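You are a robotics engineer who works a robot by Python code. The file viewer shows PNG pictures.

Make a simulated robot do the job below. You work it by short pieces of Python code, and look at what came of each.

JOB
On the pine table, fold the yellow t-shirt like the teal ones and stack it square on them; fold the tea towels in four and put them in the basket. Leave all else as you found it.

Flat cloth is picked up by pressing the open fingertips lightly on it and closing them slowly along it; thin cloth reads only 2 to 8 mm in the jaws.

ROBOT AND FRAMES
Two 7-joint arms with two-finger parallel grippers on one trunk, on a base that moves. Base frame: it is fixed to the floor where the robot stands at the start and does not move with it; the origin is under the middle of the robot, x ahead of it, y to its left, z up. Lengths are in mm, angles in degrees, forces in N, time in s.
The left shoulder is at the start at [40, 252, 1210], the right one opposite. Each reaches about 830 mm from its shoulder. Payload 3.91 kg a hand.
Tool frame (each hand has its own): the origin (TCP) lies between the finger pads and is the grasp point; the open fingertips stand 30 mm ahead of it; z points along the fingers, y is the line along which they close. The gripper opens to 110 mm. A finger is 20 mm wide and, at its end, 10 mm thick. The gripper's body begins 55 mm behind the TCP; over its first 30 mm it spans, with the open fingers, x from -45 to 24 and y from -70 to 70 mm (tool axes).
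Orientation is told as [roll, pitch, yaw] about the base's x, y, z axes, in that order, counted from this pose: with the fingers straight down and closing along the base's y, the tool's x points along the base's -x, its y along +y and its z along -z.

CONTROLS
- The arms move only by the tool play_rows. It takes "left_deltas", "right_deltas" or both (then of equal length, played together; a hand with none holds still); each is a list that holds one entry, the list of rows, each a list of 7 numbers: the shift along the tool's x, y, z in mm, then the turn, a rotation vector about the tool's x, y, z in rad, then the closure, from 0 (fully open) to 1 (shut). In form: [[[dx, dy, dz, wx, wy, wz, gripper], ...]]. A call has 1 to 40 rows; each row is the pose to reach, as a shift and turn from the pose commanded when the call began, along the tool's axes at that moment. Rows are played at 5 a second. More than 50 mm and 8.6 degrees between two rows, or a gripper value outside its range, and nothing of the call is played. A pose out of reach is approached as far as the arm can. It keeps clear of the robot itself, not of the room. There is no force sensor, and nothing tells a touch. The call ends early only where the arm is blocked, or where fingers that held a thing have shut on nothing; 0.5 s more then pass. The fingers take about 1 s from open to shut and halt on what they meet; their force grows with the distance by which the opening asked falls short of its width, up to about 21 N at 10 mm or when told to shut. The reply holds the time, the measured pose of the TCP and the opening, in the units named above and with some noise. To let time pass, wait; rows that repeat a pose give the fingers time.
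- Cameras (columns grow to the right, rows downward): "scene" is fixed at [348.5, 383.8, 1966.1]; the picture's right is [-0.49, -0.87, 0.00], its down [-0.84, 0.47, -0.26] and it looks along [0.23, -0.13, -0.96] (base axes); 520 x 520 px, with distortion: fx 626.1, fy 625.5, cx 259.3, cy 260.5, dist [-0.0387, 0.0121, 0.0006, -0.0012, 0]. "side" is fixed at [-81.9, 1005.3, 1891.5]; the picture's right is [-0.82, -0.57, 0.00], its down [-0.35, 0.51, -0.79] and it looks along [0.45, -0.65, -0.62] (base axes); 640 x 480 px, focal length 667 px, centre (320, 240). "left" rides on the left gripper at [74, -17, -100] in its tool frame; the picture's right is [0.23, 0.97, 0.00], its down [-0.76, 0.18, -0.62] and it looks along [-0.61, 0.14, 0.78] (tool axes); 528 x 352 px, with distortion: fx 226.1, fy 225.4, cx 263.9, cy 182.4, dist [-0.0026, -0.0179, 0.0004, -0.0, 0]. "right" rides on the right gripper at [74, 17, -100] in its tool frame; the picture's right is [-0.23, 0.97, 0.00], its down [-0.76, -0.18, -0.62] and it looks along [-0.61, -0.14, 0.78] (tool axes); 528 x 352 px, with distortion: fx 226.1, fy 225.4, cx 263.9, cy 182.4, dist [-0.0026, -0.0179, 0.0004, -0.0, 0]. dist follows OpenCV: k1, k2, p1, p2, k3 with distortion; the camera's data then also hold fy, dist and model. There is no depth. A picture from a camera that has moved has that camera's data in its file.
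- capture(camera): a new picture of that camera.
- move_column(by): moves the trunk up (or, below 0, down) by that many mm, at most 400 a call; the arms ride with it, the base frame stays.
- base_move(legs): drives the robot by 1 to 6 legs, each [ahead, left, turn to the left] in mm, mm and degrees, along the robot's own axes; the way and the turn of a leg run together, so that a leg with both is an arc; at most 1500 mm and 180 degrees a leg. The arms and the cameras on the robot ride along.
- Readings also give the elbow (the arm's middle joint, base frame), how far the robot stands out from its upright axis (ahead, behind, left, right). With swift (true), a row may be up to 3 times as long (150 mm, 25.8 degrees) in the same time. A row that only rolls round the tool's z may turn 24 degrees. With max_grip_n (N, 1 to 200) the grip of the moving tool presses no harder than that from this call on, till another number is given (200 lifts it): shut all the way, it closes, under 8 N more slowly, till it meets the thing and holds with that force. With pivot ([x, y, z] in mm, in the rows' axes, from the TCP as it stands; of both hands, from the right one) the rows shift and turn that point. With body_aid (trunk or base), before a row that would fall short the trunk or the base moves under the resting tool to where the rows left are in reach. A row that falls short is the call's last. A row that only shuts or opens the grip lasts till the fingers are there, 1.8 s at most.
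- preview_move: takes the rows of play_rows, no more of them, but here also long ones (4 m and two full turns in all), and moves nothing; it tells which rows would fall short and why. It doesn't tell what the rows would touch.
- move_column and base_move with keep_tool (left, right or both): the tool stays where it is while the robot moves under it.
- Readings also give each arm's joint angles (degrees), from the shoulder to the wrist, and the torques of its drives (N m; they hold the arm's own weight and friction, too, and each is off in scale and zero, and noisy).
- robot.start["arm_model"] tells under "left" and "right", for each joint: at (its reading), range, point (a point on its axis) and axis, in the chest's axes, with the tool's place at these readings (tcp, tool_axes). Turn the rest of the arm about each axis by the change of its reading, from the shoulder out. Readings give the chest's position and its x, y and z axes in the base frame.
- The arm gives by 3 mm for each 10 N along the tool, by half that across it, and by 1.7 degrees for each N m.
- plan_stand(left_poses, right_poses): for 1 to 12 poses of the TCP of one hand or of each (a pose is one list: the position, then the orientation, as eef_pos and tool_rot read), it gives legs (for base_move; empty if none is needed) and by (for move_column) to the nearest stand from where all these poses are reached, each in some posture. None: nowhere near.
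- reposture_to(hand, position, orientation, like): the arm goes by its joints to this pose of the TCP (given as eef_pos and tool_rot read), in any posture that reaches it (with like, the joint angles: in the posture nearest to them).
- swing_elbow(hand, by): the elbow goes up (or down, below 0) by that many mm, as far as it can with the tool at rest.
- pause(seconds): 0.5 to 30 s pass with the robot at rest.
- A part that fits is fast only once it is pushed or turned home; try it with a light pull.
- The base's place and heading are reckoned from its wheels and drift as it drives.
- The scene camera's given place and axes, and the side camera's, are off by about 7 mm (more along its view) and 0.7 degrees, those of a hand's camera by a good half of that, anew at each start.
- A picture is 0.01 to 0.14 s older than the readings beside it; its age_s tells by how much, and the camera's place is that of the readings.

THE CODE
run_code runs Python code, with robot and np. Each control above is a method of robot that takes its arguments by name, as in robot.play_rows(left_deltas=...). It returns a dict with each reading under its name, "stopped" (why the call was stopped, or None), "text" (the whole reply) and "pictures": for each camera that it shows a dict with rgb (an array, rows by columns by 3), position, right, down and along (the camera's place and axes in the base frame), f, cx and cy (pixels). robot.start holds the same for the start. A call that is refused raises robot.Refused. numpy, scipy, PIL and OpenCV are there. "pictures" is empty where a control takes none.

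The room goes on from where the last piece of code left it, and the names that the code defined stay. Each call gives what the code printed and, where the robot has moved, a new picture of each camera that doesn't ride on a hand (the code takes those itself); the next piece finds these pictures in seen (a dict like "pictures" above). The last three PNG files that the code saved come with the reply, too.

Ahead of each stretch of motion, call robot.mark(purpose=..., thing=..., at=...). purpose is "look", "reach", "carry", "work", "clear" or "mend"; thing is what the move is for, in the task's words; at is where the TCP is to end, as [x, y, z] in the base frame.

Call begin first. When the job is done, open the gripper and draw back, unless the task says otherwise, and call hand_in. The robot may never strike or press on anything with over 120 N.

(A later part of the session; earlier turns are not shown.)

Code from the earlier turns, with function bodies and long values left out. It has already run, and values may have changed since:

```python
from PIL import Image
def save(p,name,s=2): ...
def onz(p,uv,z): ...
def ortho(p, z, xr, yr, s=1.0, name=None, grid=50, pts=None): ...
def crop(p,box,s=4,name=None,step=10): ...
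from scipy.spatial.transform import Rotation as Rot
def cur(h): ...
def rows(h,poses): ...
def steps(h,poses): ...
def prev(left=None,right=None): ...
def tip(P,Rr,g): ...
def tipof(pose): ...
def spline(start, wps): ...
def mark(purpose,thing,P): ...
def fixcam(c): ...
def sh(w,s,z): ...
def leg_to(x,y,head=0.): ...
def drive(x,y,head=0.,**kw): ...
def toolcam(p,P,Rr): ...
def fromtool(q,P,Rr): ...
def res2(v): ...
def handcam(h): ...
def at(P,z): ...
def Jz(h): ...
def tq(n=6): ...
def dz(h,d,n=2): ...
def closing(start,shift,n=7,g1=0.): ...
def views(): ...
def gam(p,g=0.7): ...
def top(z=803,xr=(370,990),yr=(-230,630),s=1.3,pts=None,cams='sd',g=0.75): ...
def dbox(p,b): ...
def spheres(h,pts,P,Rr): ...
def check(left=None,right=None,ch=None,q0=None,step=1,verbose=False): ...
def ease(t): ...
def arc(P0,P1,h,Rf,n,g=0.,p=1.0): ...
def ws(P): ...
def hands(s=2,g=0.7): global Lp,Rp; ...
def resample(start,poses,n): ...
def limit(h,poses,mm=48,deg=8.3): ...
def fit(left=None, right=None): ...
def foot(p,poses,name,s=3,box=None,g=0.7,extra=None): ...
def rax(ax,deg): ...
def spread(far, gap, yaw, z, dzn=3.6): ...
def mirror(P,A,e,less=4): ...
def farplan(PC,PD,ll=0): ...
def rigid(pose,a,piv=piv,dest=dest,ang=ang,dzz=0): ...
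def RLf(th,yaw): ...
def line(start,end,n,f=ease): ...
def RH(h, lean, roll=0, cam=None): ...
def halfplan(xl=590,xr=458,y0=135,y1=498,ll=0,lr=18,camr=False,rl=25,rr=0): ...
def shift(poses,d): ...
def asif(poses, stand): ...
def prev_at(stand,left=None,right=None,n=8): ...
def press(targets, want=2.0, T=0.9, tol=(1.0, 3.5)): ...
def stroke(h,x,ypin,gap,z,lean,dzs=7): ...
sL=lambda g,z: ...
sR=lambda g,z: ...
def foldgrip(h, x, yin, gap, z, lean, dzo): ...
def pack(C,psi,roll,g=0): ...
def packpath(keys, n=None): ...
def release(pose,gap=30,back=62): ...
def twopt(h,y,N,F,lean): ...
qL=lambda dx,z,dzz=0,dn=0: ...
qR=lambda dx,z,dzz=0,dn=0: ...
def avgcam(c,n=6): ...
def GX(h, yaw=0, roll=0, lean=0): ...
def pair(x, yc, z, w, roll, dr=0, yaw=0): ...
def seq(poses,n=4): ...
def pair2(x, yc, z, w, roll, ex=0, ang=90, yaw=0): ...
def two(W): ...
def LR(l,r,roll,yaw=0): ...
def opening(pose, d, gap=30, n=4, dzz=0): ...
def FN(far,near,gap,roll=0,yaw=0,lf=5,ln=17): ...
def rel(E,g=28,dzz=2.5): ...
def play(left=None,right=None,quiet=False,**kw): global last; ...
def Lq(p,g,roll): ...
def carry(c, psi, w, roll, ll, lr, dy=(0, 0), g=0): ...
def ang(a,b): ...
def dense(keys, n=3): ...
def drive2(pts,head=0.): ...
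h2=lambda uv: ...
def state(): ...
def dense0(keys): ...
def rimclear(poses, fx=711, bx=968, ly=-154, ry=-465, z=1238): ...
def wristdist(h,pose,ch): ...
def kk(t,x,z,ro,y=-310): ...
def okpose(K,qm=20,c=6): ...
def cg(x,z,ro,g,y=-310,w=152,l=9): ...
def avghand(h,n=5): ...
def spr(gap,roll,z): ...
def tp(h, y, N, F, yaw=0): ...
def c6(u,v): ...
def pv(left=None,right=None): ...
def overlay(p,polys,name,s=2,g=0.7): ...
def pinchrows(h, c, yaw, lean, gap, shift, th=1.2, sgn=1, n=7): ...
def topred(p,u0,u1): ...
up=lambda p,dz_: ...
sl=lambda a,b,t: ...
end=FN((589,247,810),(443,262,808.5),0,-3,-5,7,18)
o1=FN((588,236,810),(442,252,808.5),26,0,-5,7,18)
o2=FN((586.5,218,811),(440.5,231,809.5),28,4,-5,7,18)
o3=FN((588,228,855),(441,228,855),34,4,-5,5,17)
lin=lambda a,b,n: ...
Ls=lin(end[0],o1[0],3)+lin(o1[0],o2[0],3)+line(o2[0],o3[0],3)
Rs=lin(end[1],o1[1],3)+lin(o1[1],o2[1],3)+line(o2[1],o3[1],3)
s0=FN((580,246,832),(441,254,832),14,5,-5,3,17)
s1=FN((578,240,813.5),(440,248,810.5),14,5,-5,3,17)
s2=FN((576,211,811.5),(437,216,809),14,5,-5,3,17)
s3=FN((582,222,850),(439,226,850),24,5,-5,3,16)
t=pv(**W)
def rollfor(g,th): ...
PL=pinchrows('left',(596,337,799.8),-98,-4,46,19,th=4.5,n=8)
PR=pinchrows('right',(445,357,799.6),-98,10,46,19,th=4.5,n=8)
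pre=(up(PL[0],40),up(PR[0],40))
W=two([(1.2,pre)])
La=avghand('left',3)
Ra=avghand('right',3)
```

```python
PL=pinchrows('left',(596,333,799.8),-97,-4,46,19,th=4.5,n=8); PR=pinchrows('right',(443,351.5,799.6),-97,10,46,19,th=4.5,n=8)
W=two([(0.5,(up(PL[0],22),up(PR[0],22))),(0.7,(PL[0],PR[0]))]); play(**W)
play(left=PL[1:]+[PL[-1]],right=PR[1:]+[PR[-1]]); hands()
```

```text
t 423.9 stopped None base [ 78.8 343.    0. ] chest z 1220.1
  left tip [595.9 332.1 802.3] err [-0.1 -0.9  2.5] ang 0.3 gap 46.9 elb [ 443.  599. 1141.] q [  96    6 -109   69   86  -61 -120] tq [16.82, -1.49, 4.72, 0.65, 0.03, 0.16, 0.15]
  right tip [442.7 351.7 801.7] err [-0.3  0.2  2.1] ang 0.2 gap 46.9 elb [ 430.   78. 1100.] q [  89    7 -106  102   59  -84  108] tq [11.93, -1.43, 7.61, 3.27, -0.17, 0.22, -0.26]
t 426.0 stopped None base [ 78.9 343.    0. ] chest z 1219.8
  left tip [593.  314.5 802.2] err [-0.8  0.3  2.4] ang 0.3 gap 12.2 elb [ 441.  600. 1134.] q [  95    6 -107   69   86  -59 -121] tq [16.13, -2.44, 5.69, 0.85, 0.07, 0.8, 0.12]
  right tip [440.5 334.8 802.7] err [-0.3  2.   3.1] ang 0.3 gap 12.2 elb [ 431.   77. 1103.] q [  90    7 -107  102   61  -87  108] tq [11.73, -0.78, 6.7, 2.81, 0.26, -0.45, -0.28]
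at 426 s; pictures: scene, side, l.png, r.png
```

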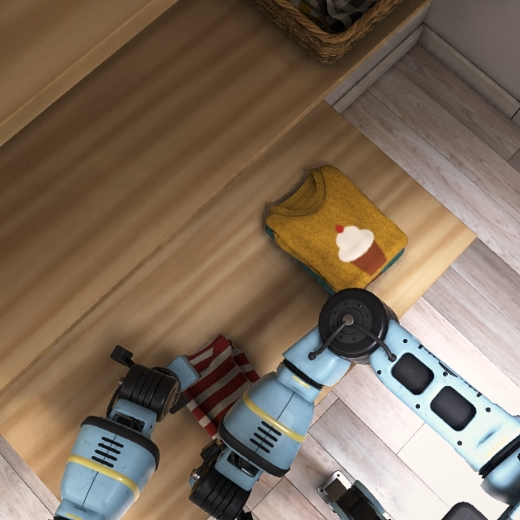

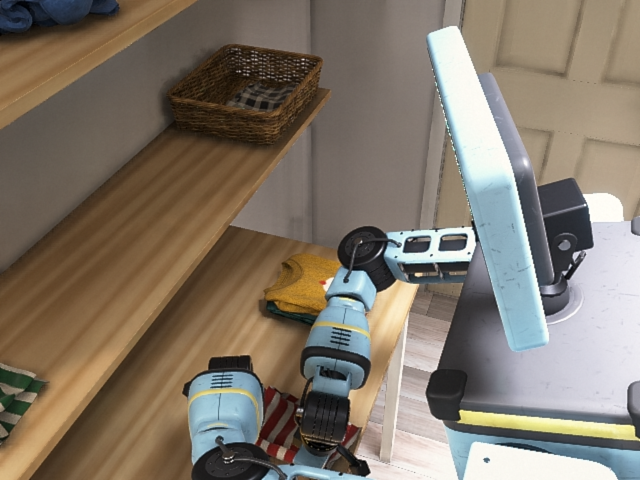

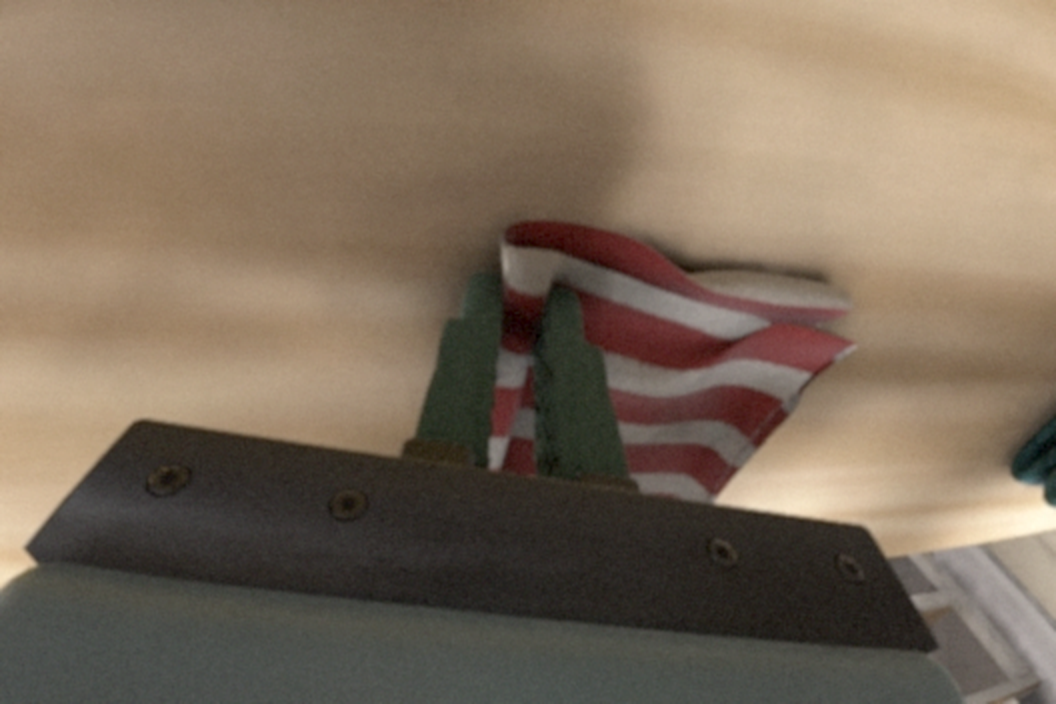

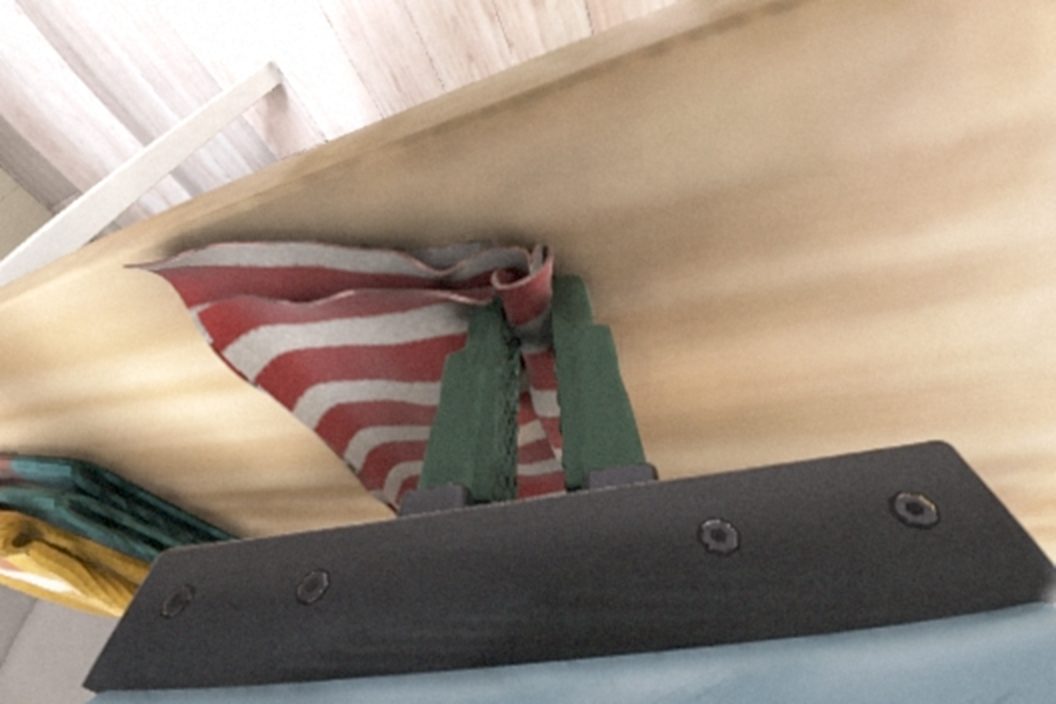

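```python
c0,ps0,w0=state(); print(c0,ps0,w0)
k0=(0,(c0,ps0,w0,9,-4,10,-7-ps0,-7-ps0))
a=carry(c0,ps0,w0,9,-4,10,(-7-ps0,-7-ps0)); print([np.degrees(Rot.from_matrix(a[i][1]@cur(h)[1].T).magnitude()).round(1) for i,h in enumerate(('left','right'))])
keys=[k0,(1.6,((495,290,940),ps0+15,w0-1,0,2,14,0,0)),(1.6,((478,312,1140),58,153,10,7,10,0,0)),(1.6,((496,343,1335),90,153,18,9,9,0,0))]
W=dense(keys); o=check(**W); t=pv(**W); print(t,len(W['left']))
if 'every row' in t:
    mark('carry','tea towel',(487,424,1363)); play(**W); hands()
```

```text
[517.18448248 323.39162312 799.7       ] -6.894451076312673 154.11440555639172
[np.float64(0.0), np.float64(0.0)]
left ikerr 0.0 {'shelf': (30, 'cam', 9), 'upper': (184, 'body', 23), 'wall': (284, 'cam', 0), 'table': (72, 'body', 0), 'basket': (396, 'body', 7)} qmin [  95.    1. -107.   69.   86.  -94. -120.] qmax [151.  29. -86. 104. 117. -59. -18.]
right ikerr 0.0 {'shelf': (206, 'fore', 3), 'upper': (184, 'body', 23), 'wall': (441, 'body', 23), 'table': (72, 'body', 0), 'basket': (238, 'fore', 9)} qmin [  90.    8. -107.   96.   60. -108.  -13.] qmax [136.  34. -66. 135. 106. -87. 108.]
arm-arm (35, 'fore', 'wrist', 0)
every row is in reach 24
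t 431.4 stopped None base [ 78.8 343.    0. ] chest z 1219.4
  left tip [ 495.4  418.7 1335.1] err [-0.7 -0.7  0. ] ang 0.2 gap 4.1 elb [ 335.  726. 1430.] q [152  28 -87  96 118 -94 -19] tq [12.33, -0.38, 5.13, -3.89, -0.33, 0.18, 0.08]
  right tip [ 495.5  266.3 1335.4] err [-0.5 -0.3  0.4] ang 0.3 gap 2.7 elb [ 365.  -35. 1398.] q [ 143   27  -75   96  111 -102  -15] tq [12.11, 0.66, 7.28, -2.52, -0.35, 0.02, -0.3]
at 432 s; pictures: scene, side, l.png, r.png
```

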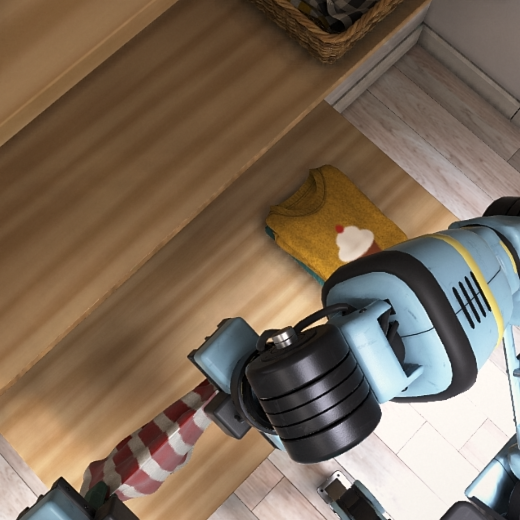

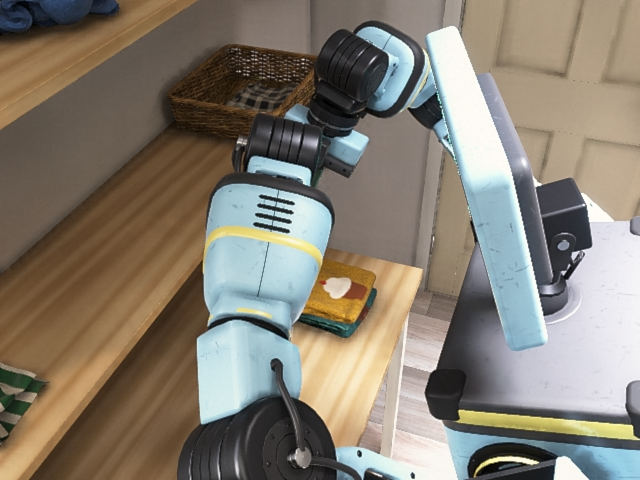

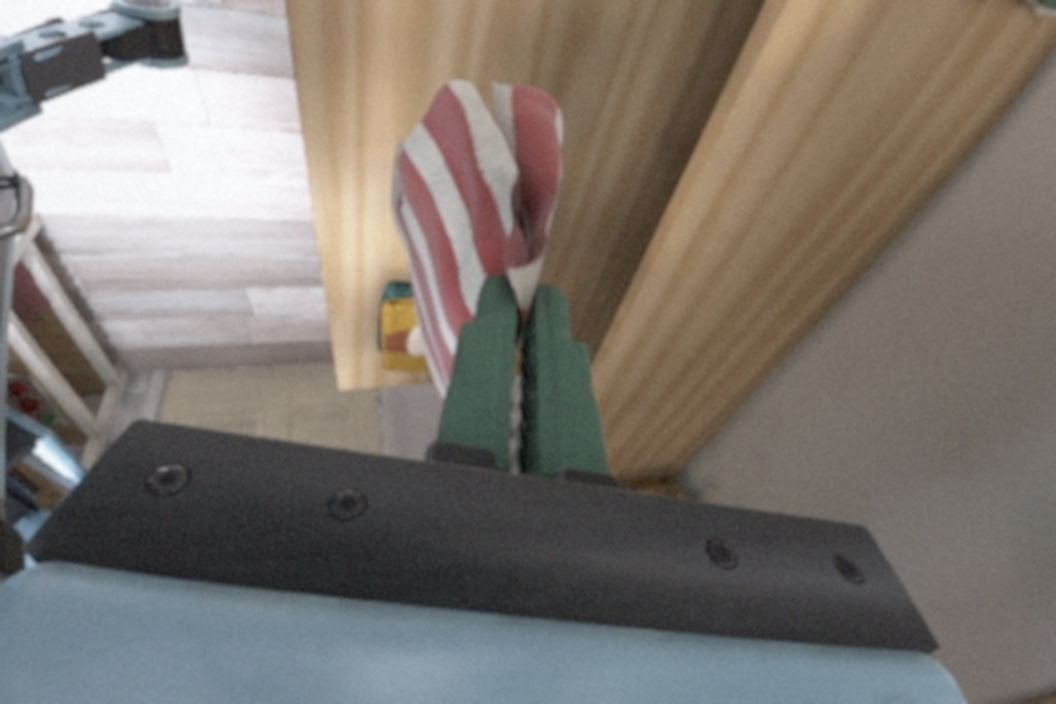

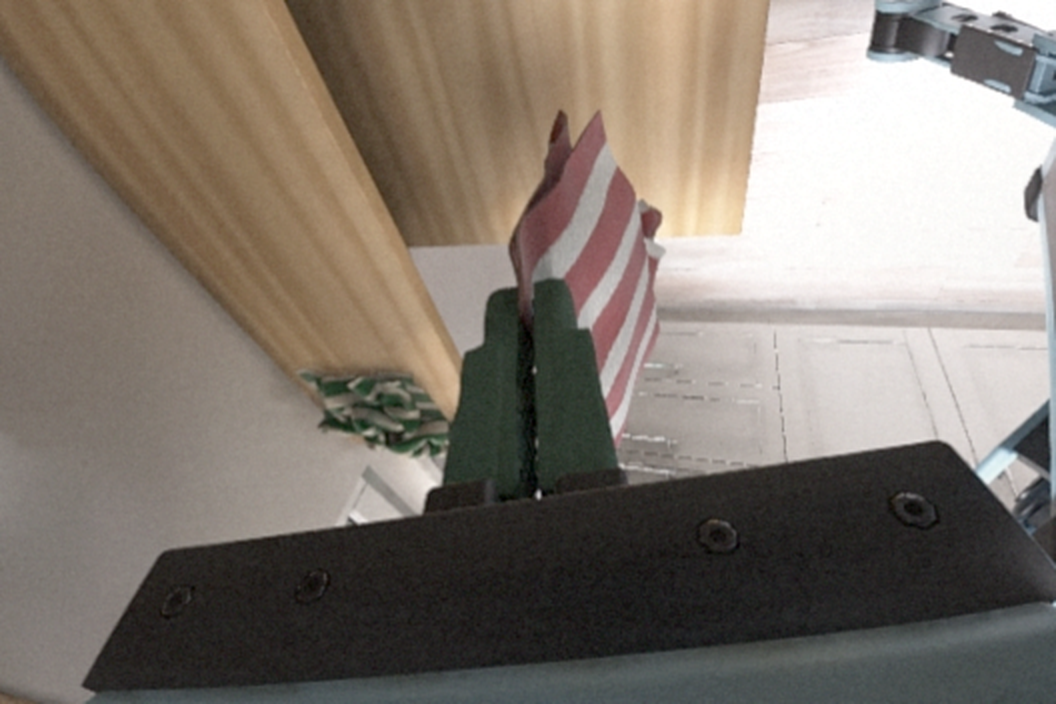

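```python
La=avghand('left',5); Ra=avghand('right',5); sc=avgcam('scene',4)
crop(gam(Ra,0.8),(235,40,355,240),5,'r.png'); crop(gam(La,0.8),(180,25,300,225),5,'l.png'); crop(sc,(70,360,240,520),6,'c.png')
print(Ra['position'].round(),La['position'].round())
for nm,uv in (('a',(562,110)),('b',(600,110)),('c',(655,210)),('d',(662,252))):
    print(nm,[onz(Ra,h2(uv),z).round().tolist() for z in (1230,1200,1170,1140,1110)])
```

```text
[ 447.  172. 1437.] [ 446.  516. 1441.]
a [[506.0, 245.0, 1230.0], [514.0, 255.0, 1200.0], [523.0, 266.0, 1170.0], [531.0, 277.0, 1140.0], [540.0, 287.0, 1110.0]]
b [[489.0, 247.0, 1230.0], [496.0, 258.0, 1200.0], [502.0, 268.0, 1170.0], [508.0, 279.0, 1140.0], [514.0, 290.0, 1110.0]]
c [[467.0, 296.0, 1230.0], [470.0, 314.0, 1200.0], [473.0, 332.0, 1170.0], [476.0, 350.0, 1140.0], [479.0, 368.0, 1110.0]]
d [[464.0, 320.0, 1230.0], [466.0, 342.0, 1200.0], [469.0, 364.0, 1170.0], [471.0, 385.0, 1140.0], [474.0, 407.0, 1110.0]]
at 432 s; pictures: r.png, l.png, c.png
```

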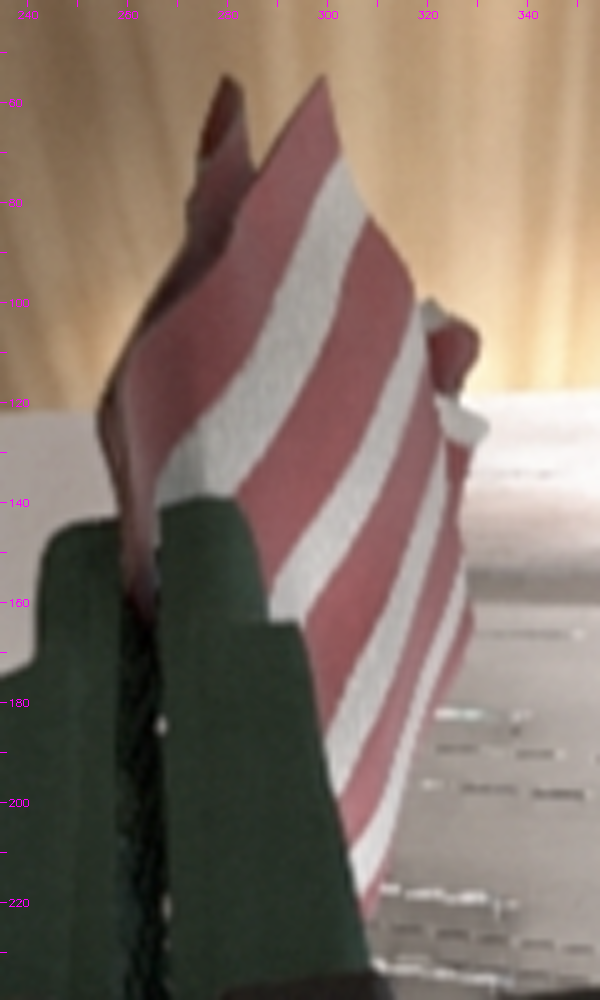

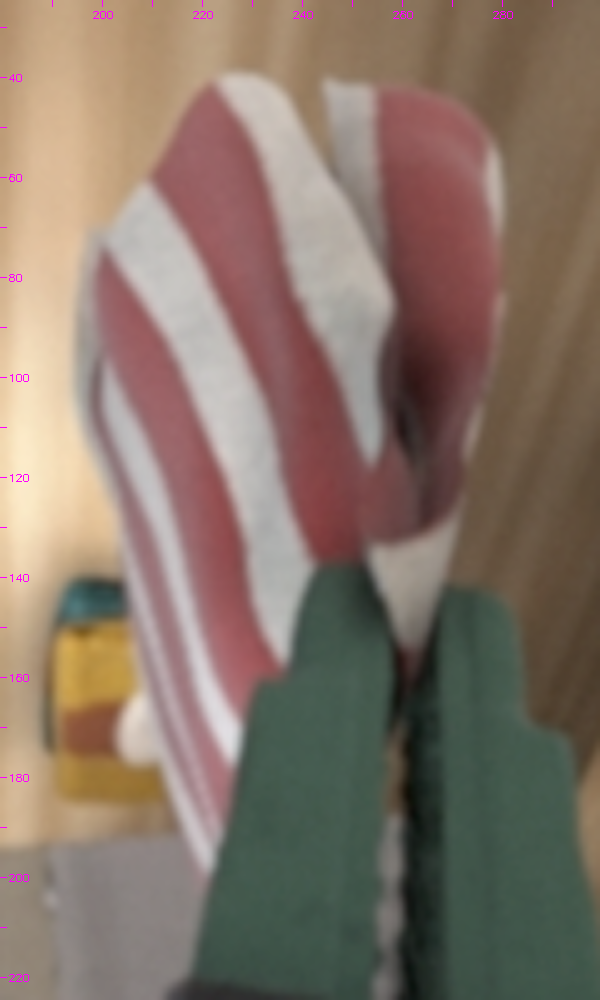

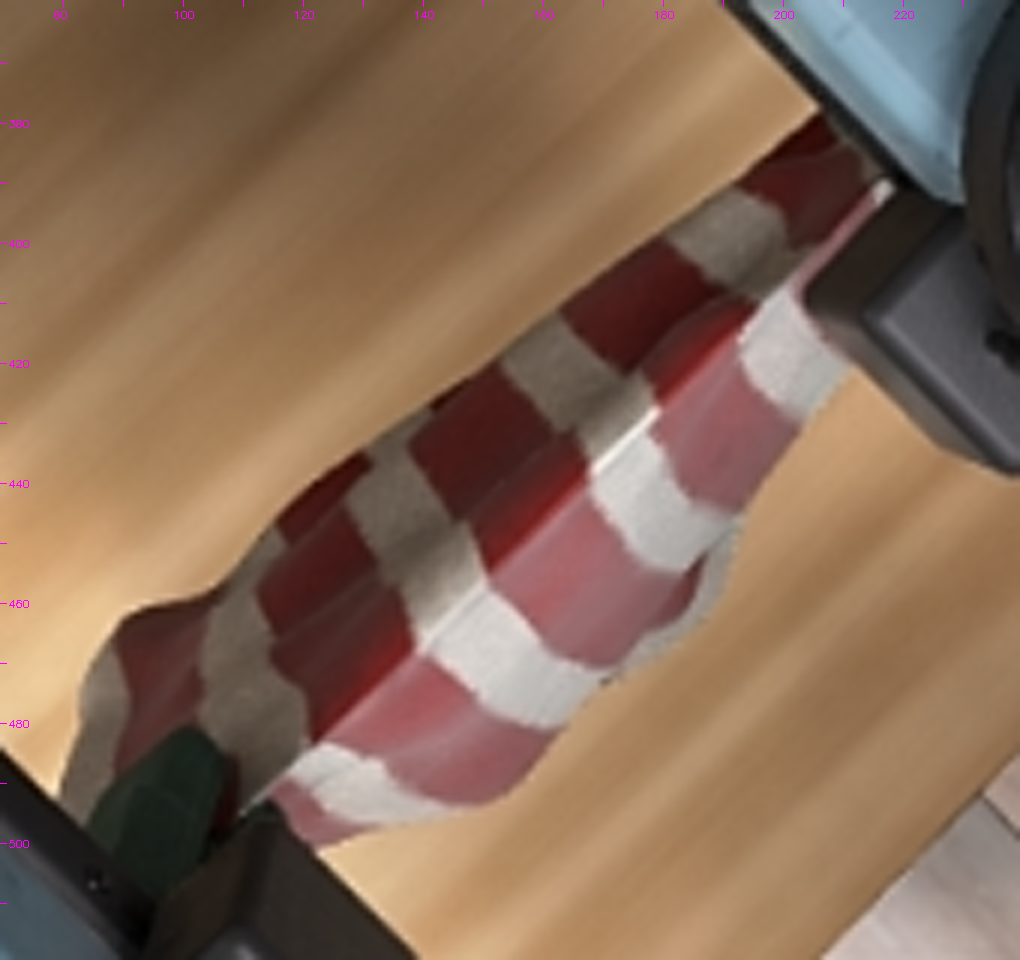

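```python
c0,ps0,w0=state()
keys=[(0,(c0,ps0,w0,18,9,9,0,0)),(1.6,((480,300,1150),56,153,10,7,10,0,0)),(1.4,((497,250,1000),12,152,5,3,14,0,0)),(0.7,((516,295,925),2,152,6,-2,13,0,0)),(0.6,((522,347,862),0,152,7,-4,12,0,0)),(0.7,((524,392,812),0,152,6,-4,11,0,0))]
W=dense(keys); o=check(**W); t=pv(**W); print(t,len(W['left']))
```

```text
left ikerr 0.0 {'shelf': (18, 'cam', 15), 'upper': (186, 'body', 0), 'wall': (282, 'cam', 24), 'table': (83, 'body', 24), 'basket': (362, 'body', 14)} qmin [  99.   -0. -110.   71.   85.  -93. -114.] qmax [151.  29. -87. 102. 118. -59. -19.]
right ikerr 0.0 {'shelf': (192, 'fore', 21), 'upper': (188, 'body', 0), 'wall': (442, 'body', 0), 'table': (83, 'body', 24), 'basket': (240, 'fore', 16)} qmin [  97.   -2. -113.   96.   67. -101.  -14.] qmax [142.  37. -75. 138. 111. -77. 107.]
arm-arm (44, 'fore', 'wrist', 24)
every row is in reach 25
at 432 s; pictures: scene, side
```

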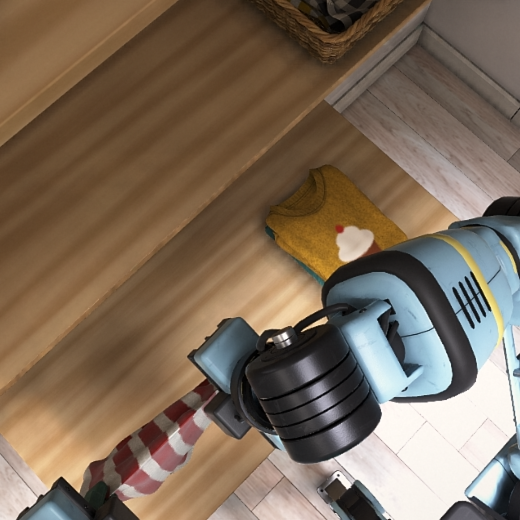

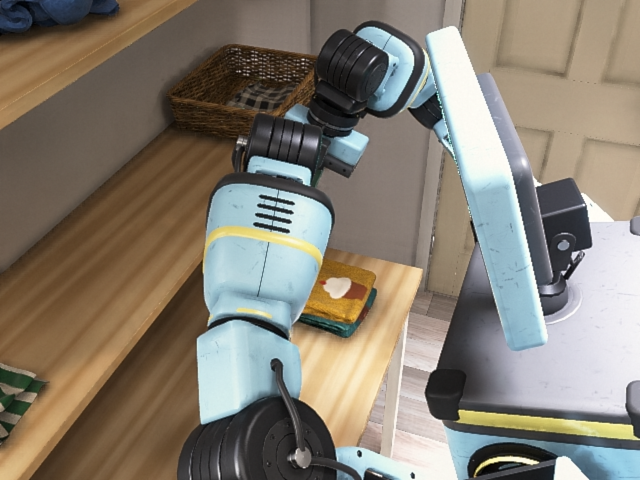

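```python
keys=[(0,(c0,ps0,w0,18,9,9,0,0)),(1.6,((474,300,1150),56,153,10,7,10,0,0)),(1.4,((484,250,1000),14,152,5,2,14,0,0)),(0.7,((510,295,925),3,152,6,-3,12,0,0)),(0.6,((522,347,862),0,152,7,-4,12,0,0)),(0.7,((524,392,812),0,152,6,-4,11,0,0))]
W=dense(keys); o=check(**W); t=pv(**W); print(t,len(W['left']))
if 'every row' in t:
    mark('mend','tea towel',(600,395,842)); play(**W); hands(); sc=avgcam('scene',3); ortho(sc,802,(380,700),(150,500),2.5,'o.png');
```

```text
left ikerr 0.0 {'shelf': (33, 'cam', 15), 'upper': (186, 'body', 0), 'wall': (282, 'cam', 24), 'table': (83, 'body', 24), 'basket': (369, 'body', 14)} qmin [  99.    1. -110.   76.   85.  -93. -114.] qmax [151.  29. -87. 103. 118. -59. -19.]
right ikerr 0.0 {'shelf': (192, 'fore', 21), 'upper': (188, 'body', 0), 'wall': (443, 'body', 0), 'table': (83, 'body', 24), 'basket': (240, 'fore', 16)} qmin [  97.   -2. -113.   96.   67. -101.  -14.] qmax [143.  37. -75. 140. 111. -77. 107.]
arm-arm (44, 'fore', 'wrist', 24)
every row is in reach 25
t 437.9 stopped None base [ 78.9 343.    0. ] chest z 1220.0
  left tip [600.4 390.3 815.9] err [ 0.4 -1.4  3.8] ang 0.5 gap 3.7 elb [ 439.  659. 1154.] q [  99   16 -109   79   85  -60 -114] tq [15.65, 0.92, 3.65, -0.06, -0.2, -0.57, 0.07]
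  right tip [447.3 392.1 812.2] err [-0.7  0.1  0.2] ang 0.1 gap 2.7 elb [ 441.  133. 1146.] q [  98   -2 -114   96   68  -77  105] tq [13.82, -0.59, 8.58, 2.42, 0.0, -0.33, -0.24]
at 438 s; pictures: scene, side, l.png, r.png, o.png
```

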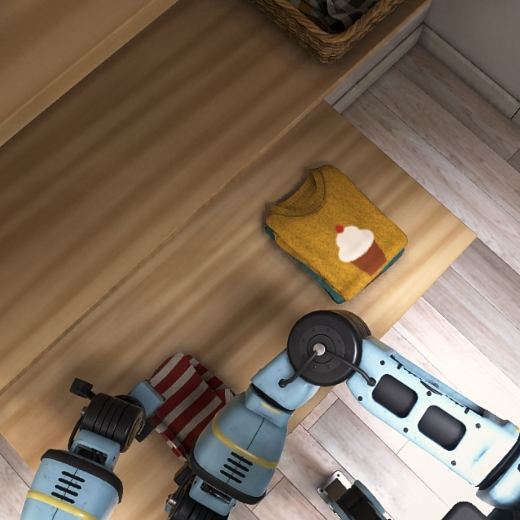

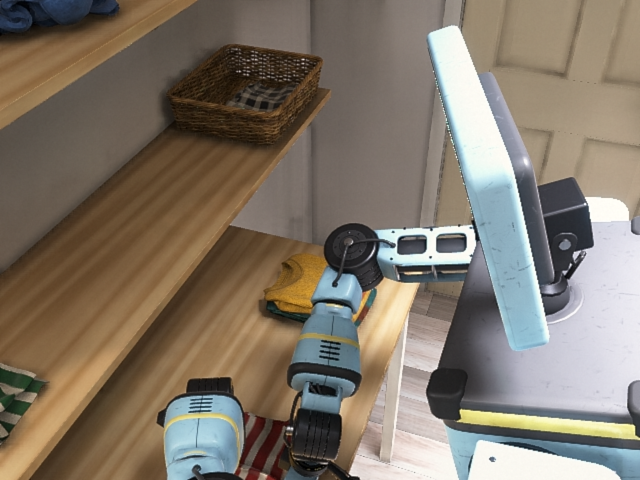

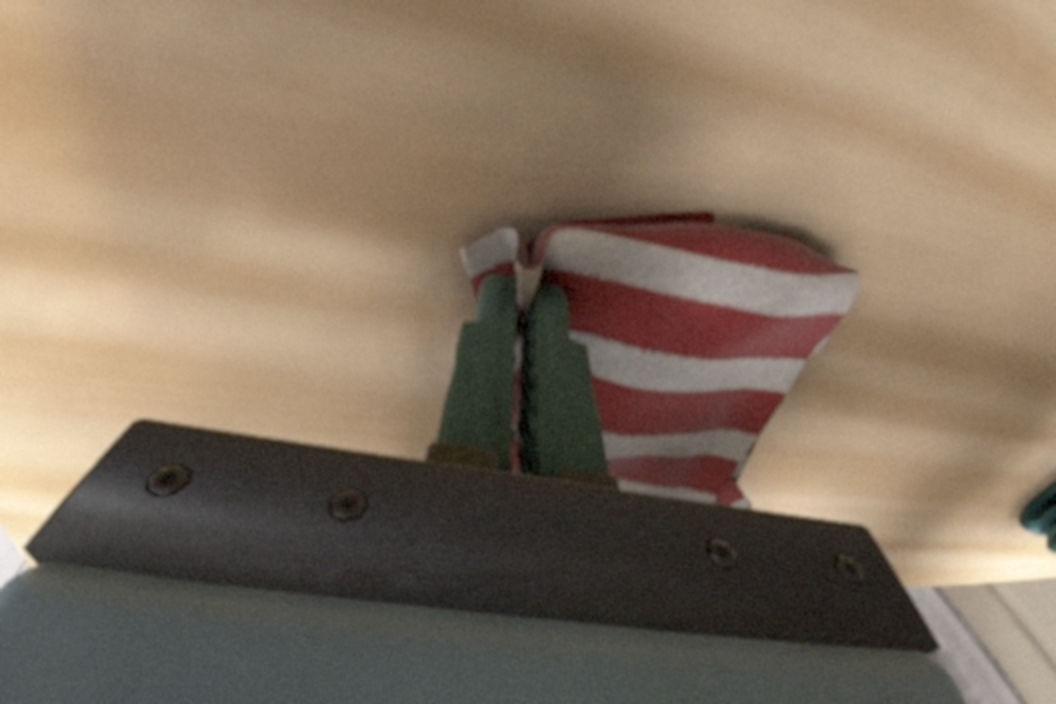

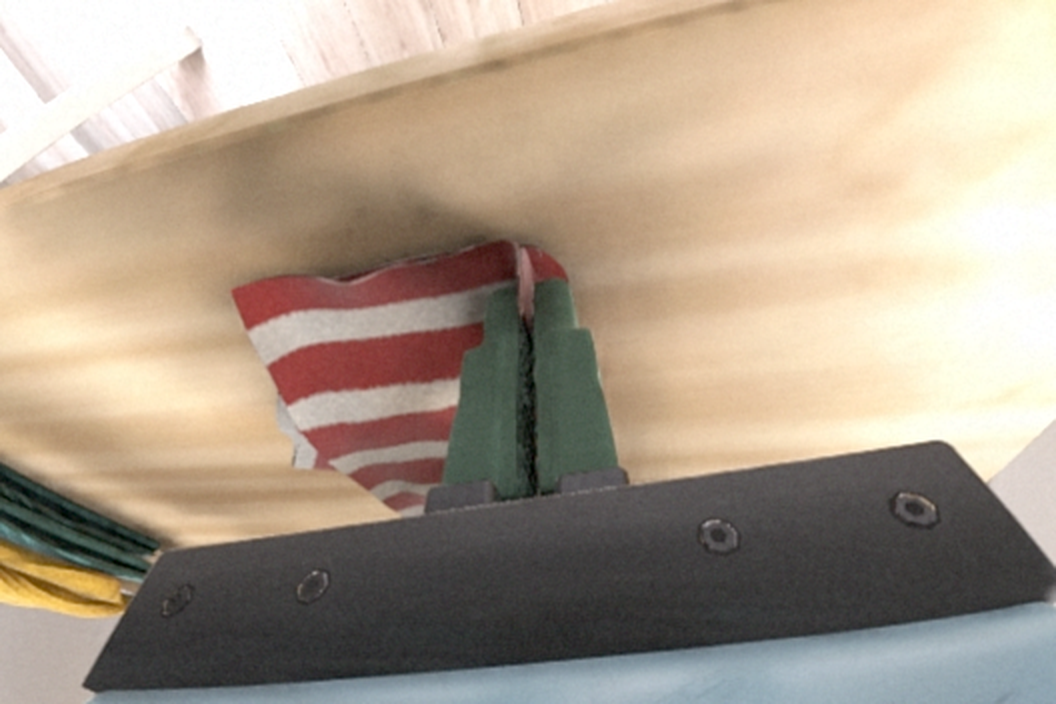

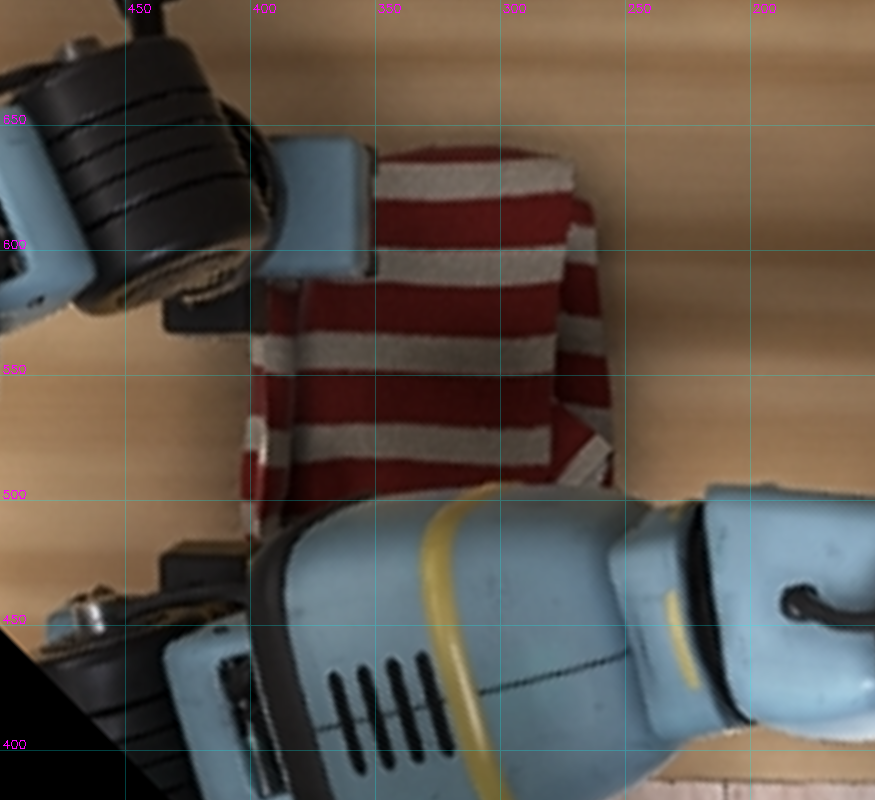

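```python
mark('mend','tea towel',(440,200,900))
o1=FN((600,392,815),(448,392,813),26,6,0,4,11)
o2=FN((598,390,862),(446,372,862),30,3,0,4,11)
o3=FN((585,400,885),(436,215,885),34,0,0,4,11)
Ls=line(cur('left'),o1[0],3)+spline(o1[0],[(0.6,o2[0]),(1.0,o3[0])]); Rs=line(cur('right'),o1[1],3)+spline(o1[1],[(0.6,o2[1]),(1.0,o3[1])])
print(pv(Ls,Rs)); play(left=Ls,right=Rs)
La=avghand('left',3); Ra=avghand('right',3); sc=avgcam('scene',5)
save(gam(La,0.7),'l.png',2); save(gam(Ra,0.7),'r.png',2); ortho(gam(sc,0.8),802,(380,700),(150,500),3,'o.png');
print([j['range'] for j in robot.start['arm_model']['left']['joints']] if 'joints' in robot.start['arm_model']['left'] else robot.start['arm_model']['left'])
```

```text
every row is in reach
t 445.4 stopped None base [ 78.8 343.1   0. ] chest z 1220.1
  left tip [585.2 399.6 885.5] err [ 0.3 -0.4  0.5] ang 0.2 gap 33.3 elb [ 444.  663. 1205.] q [ 108   17 -109   87   87  -70 -108] tq [18.09, -0.39, 7.07, -0.49, -0.02, 0.03, 0.06]
  right tip [435.4 215.  885.6] err [-0.7 -0.   0.6] ang 0.2 gap 32.3 elb [ 407.  -73. 1212.] q [ 110   34 -116  130   63  -72  102] tq [12.76, -0.21, 7.85, 2.0, -0.07, -0.29, -0.24]
{'at': [2.68, 129.79, 51.48, 110.61, -42.85, 99.72, -131.07], 'range': [[-66.0, 170.0], [-23.0, 147.0], [-147.0, 147.0], [2.0, 144.0], [-164.0, 164.0], [-115.0, 115.0], [-172.0, 172.0]], 'point': [[20.0, 182.0, 0.0], [20.0, 252.0, 0.0], [17.0, 328.7, 63.8], [27.9, 492.7, 231.6], [89.0, 436.3, 292.0], [207.3, 281.9, 368.2], [224.5, 281.9, 315.9]], 'axis': [[0.0, -1.0, 0.0], [0.9989, 0.0, 0.0468], [0.0299, -0.7684, -0.6393], [0.804, 0.3985, -0.4414], [-0.5664, 0.7392, -0.3643], [0.7126, 0.6614, 0.234], [-0.3124, 0.0005, 0.9499]], 'slides': [False, False, False, False, False, False, False], 'tcp': [266.7, 281.8, 187.7], 'tool_axes':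 [[-0.9499, -0.0059, -0.3124], [-0.0055, 1.0, -0.0023], [0.3124, -0.0005, -0.9499]]}
at 445 s; pictures: scene, side, l.png, r.png, o.png
```

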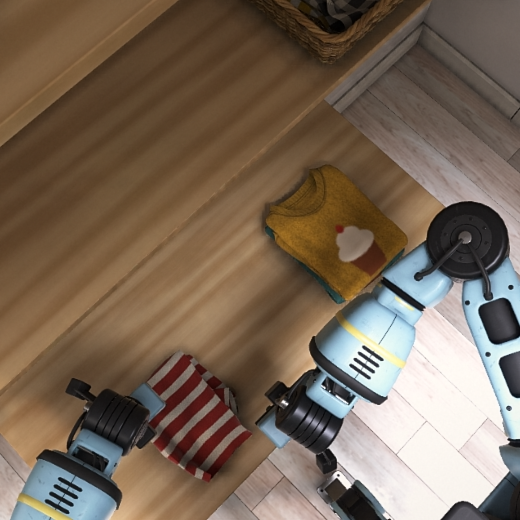

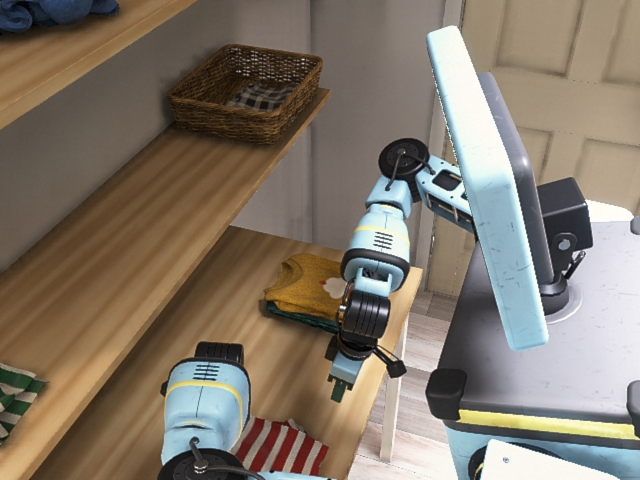

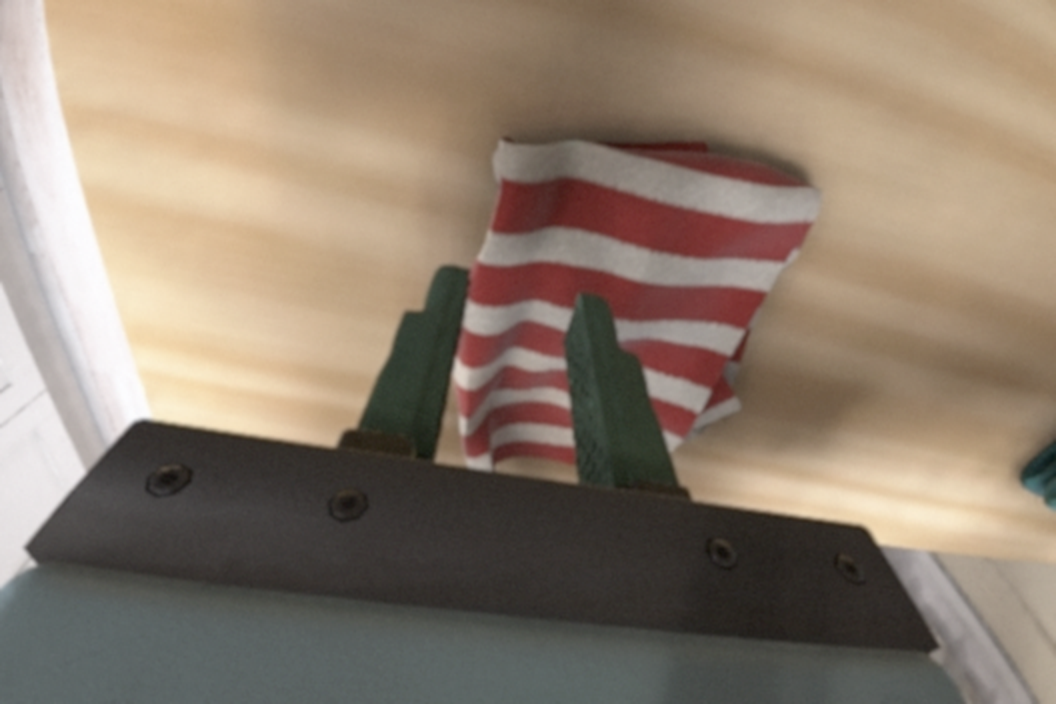

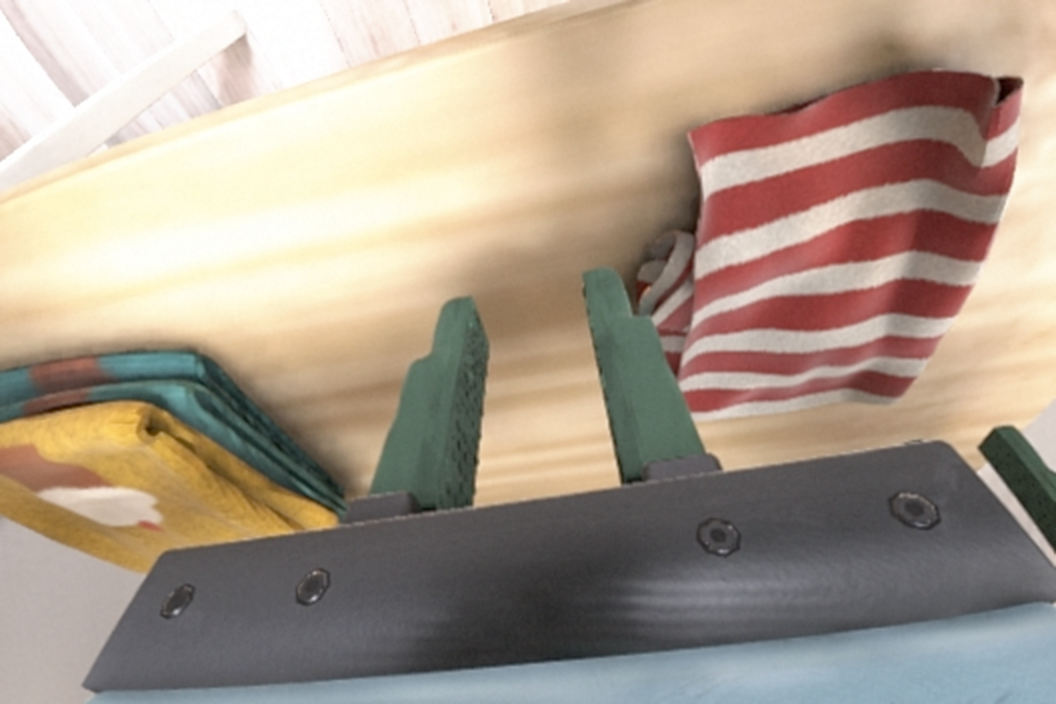

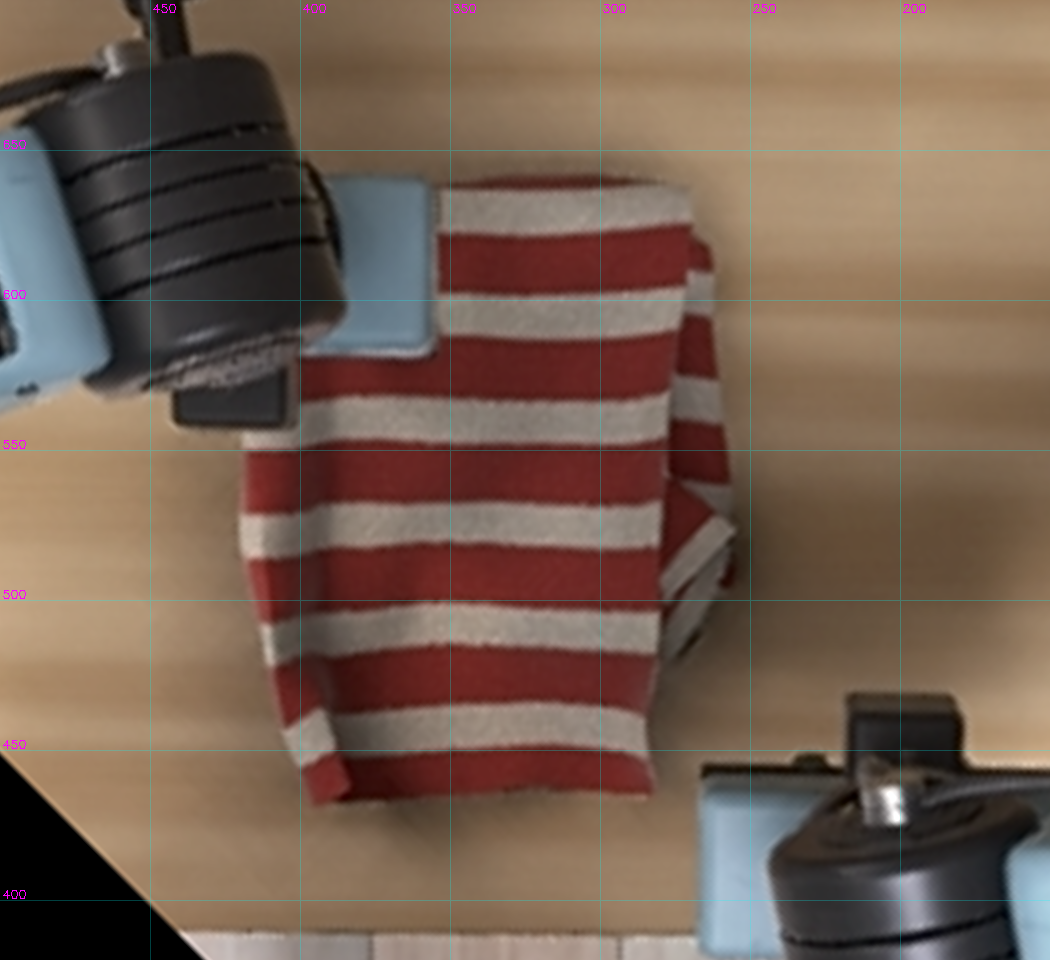

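```python
mark('mend','tea towel',(446,299,830))
preR=tip((446,299,832),GX('right',0,2,3),34); stL=tip((500,560,930),GX('left',0,5,20),40)
mL=tip((550,490,915),GX('left',-45,2,8),36); mR=tip((438,260,872),GX('right',-40,2,5),34)
W=two([(1.2,(mL,mR)),(1.2,(stL,preR))]); o=check(**W); t=pv(**W); print(t,len(W['left']))
if 'every row' in t:
    play(**W); Ra=avghand('right',4); ortho(gam(Ra,0.8),802,(400,540),(240,380),7,'o.png',grid=10); save(gam(Ra,0.7),'r.png',2)
```

```text
left ikerr 0.0 {'shelf': (73, 'wrist', 4), 'upper': (380, 'fore', 1), 'wall': (297, 'cam', 0), 'table': (162, 'body', 0), 'basket': (506, 'body', 0)} qmin [ 108.   17. -109.   88.   87.  -71. -107.] qmax [ 110.   62. -107.  119.   97.  -57.  -35.]
right ikerr 0.0 {'shelf': (198, 'fore', 16), 'upper': (372, 'fore', 10), 'wall': (457, 'body', 15), 'table': (108, 'body', 16), 'basket': (237, 'fore', 6)} qmin [ 109.   16. -122.  111.   64.  -72.    9.] qmax [ 112.   34. -116.  130.   77.  -57.  100.]
arm-arm (98, 'body', 'body', 0)
every row is in reach 17
t 449.3 stopped None base [ 78.9 343.    0. ] chest z 1219.8
  left tip [499.7 558.9 930.5] err [-0.4 -1.   0.4] ang 0.2 gap 39.1 elb [ 302.  874. 1213.] q [ 110   62 -107  120   91  -56  -35] tq [12.39, -0.73, 7.09, 0.52, 0.15, 0.23, 0.05]
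  right tip [446.1 299.3 832.1] err [0.1 0.2 0.1] ang 0.1 gap 32.3 elb [ 443.   21. 1208.] q [ 109   16 -122  111   76  -58    9] tq [14.18, 0.38, 8.41, 1.42, 0.02, -0.23, -0.24]
at 449 s; pictures: scene, side, o.png, r.png
```

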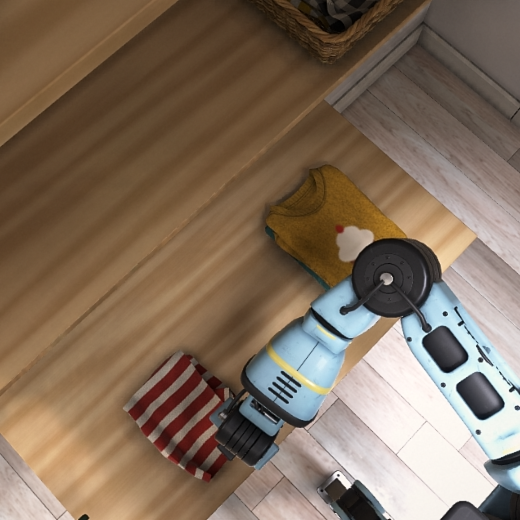

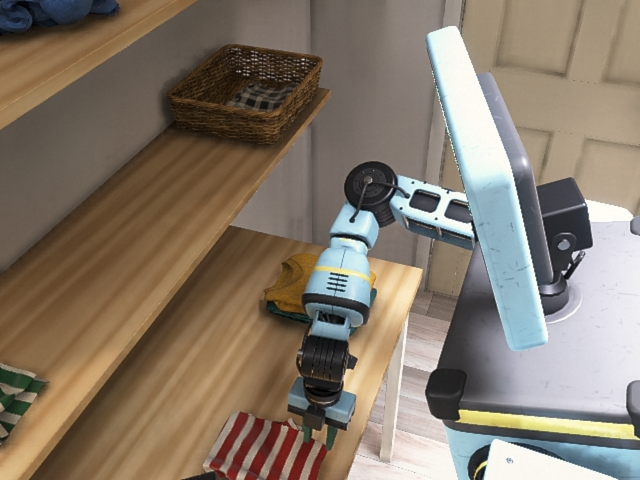

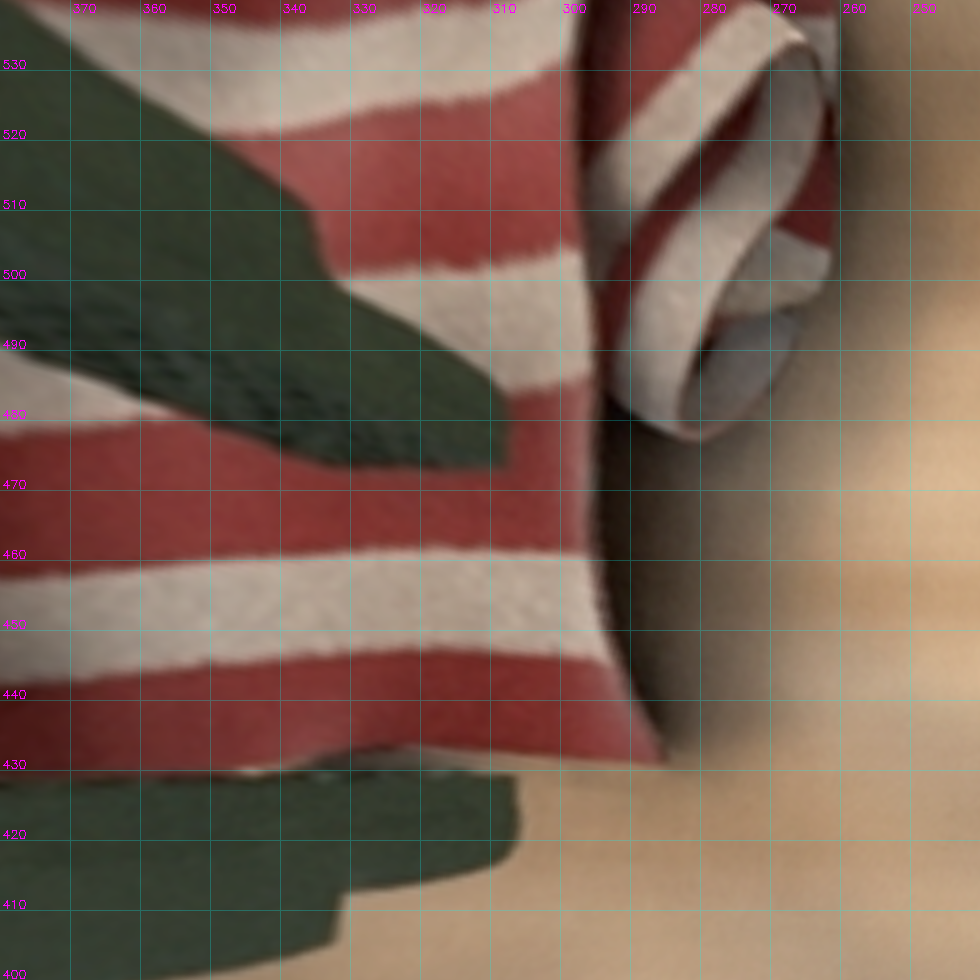

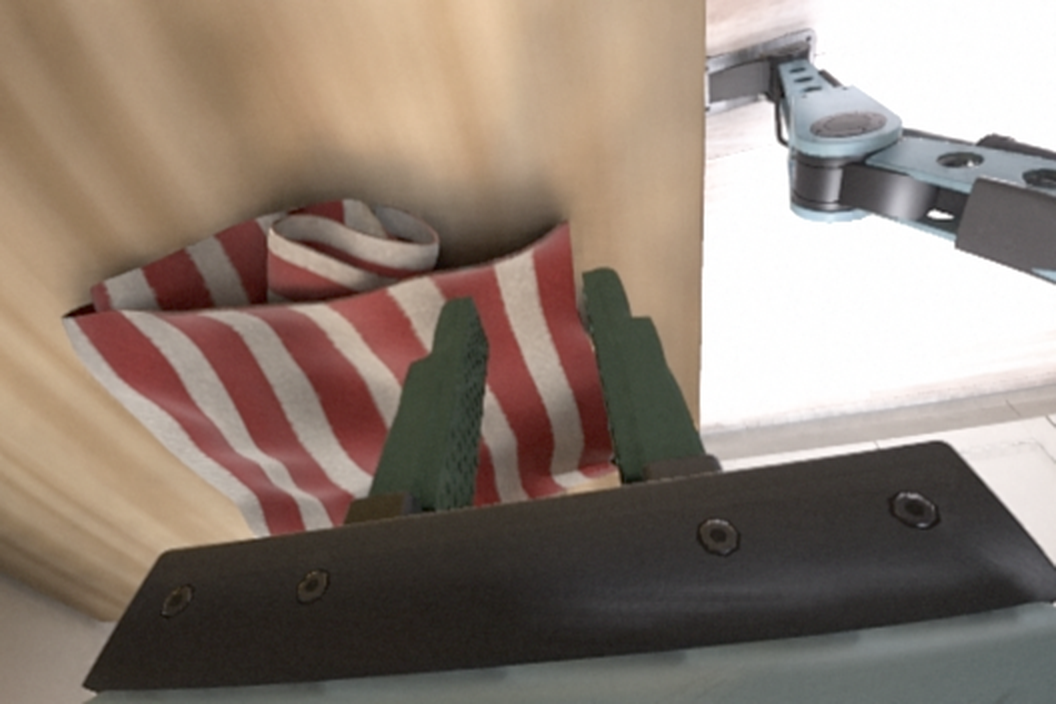

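```python
PR=pinchrows('right',(445.5,297,796.3),0,3,36,14,th=1.0)
play(right=line(cur('right'),PR[0],5)); Ra=handcam('right'); save(gam(Ra,0.7),'r.png',2)
```

```text
t 450.6 stopped None base [ 78.8 343.    0. ] chest z 1219.5
  left tip [499.3 559.  930.6] err [-0.7 -0.9  0.5] ang 0.2 gap 39.1 elb [ 302.  874. 1213.] q [ 110   62 -107  120   91  -57  -35] tq [12.22, -0.87, 6.81, 0.67, 0.05, 0.37, 0.1]
  right tip [445.5 298.  799. ] err [-0.2  0.9  2.6] ang 0.4 gap 35.4 elb [ 444.   27. 1187.] q [ 106   15 -124  108   74  -55    8] tq [12.44, -0.36, 6.23, 1.91, 0.06, -0.01, -0.27]
at 451 s; pictures: scene, side, r.png
```

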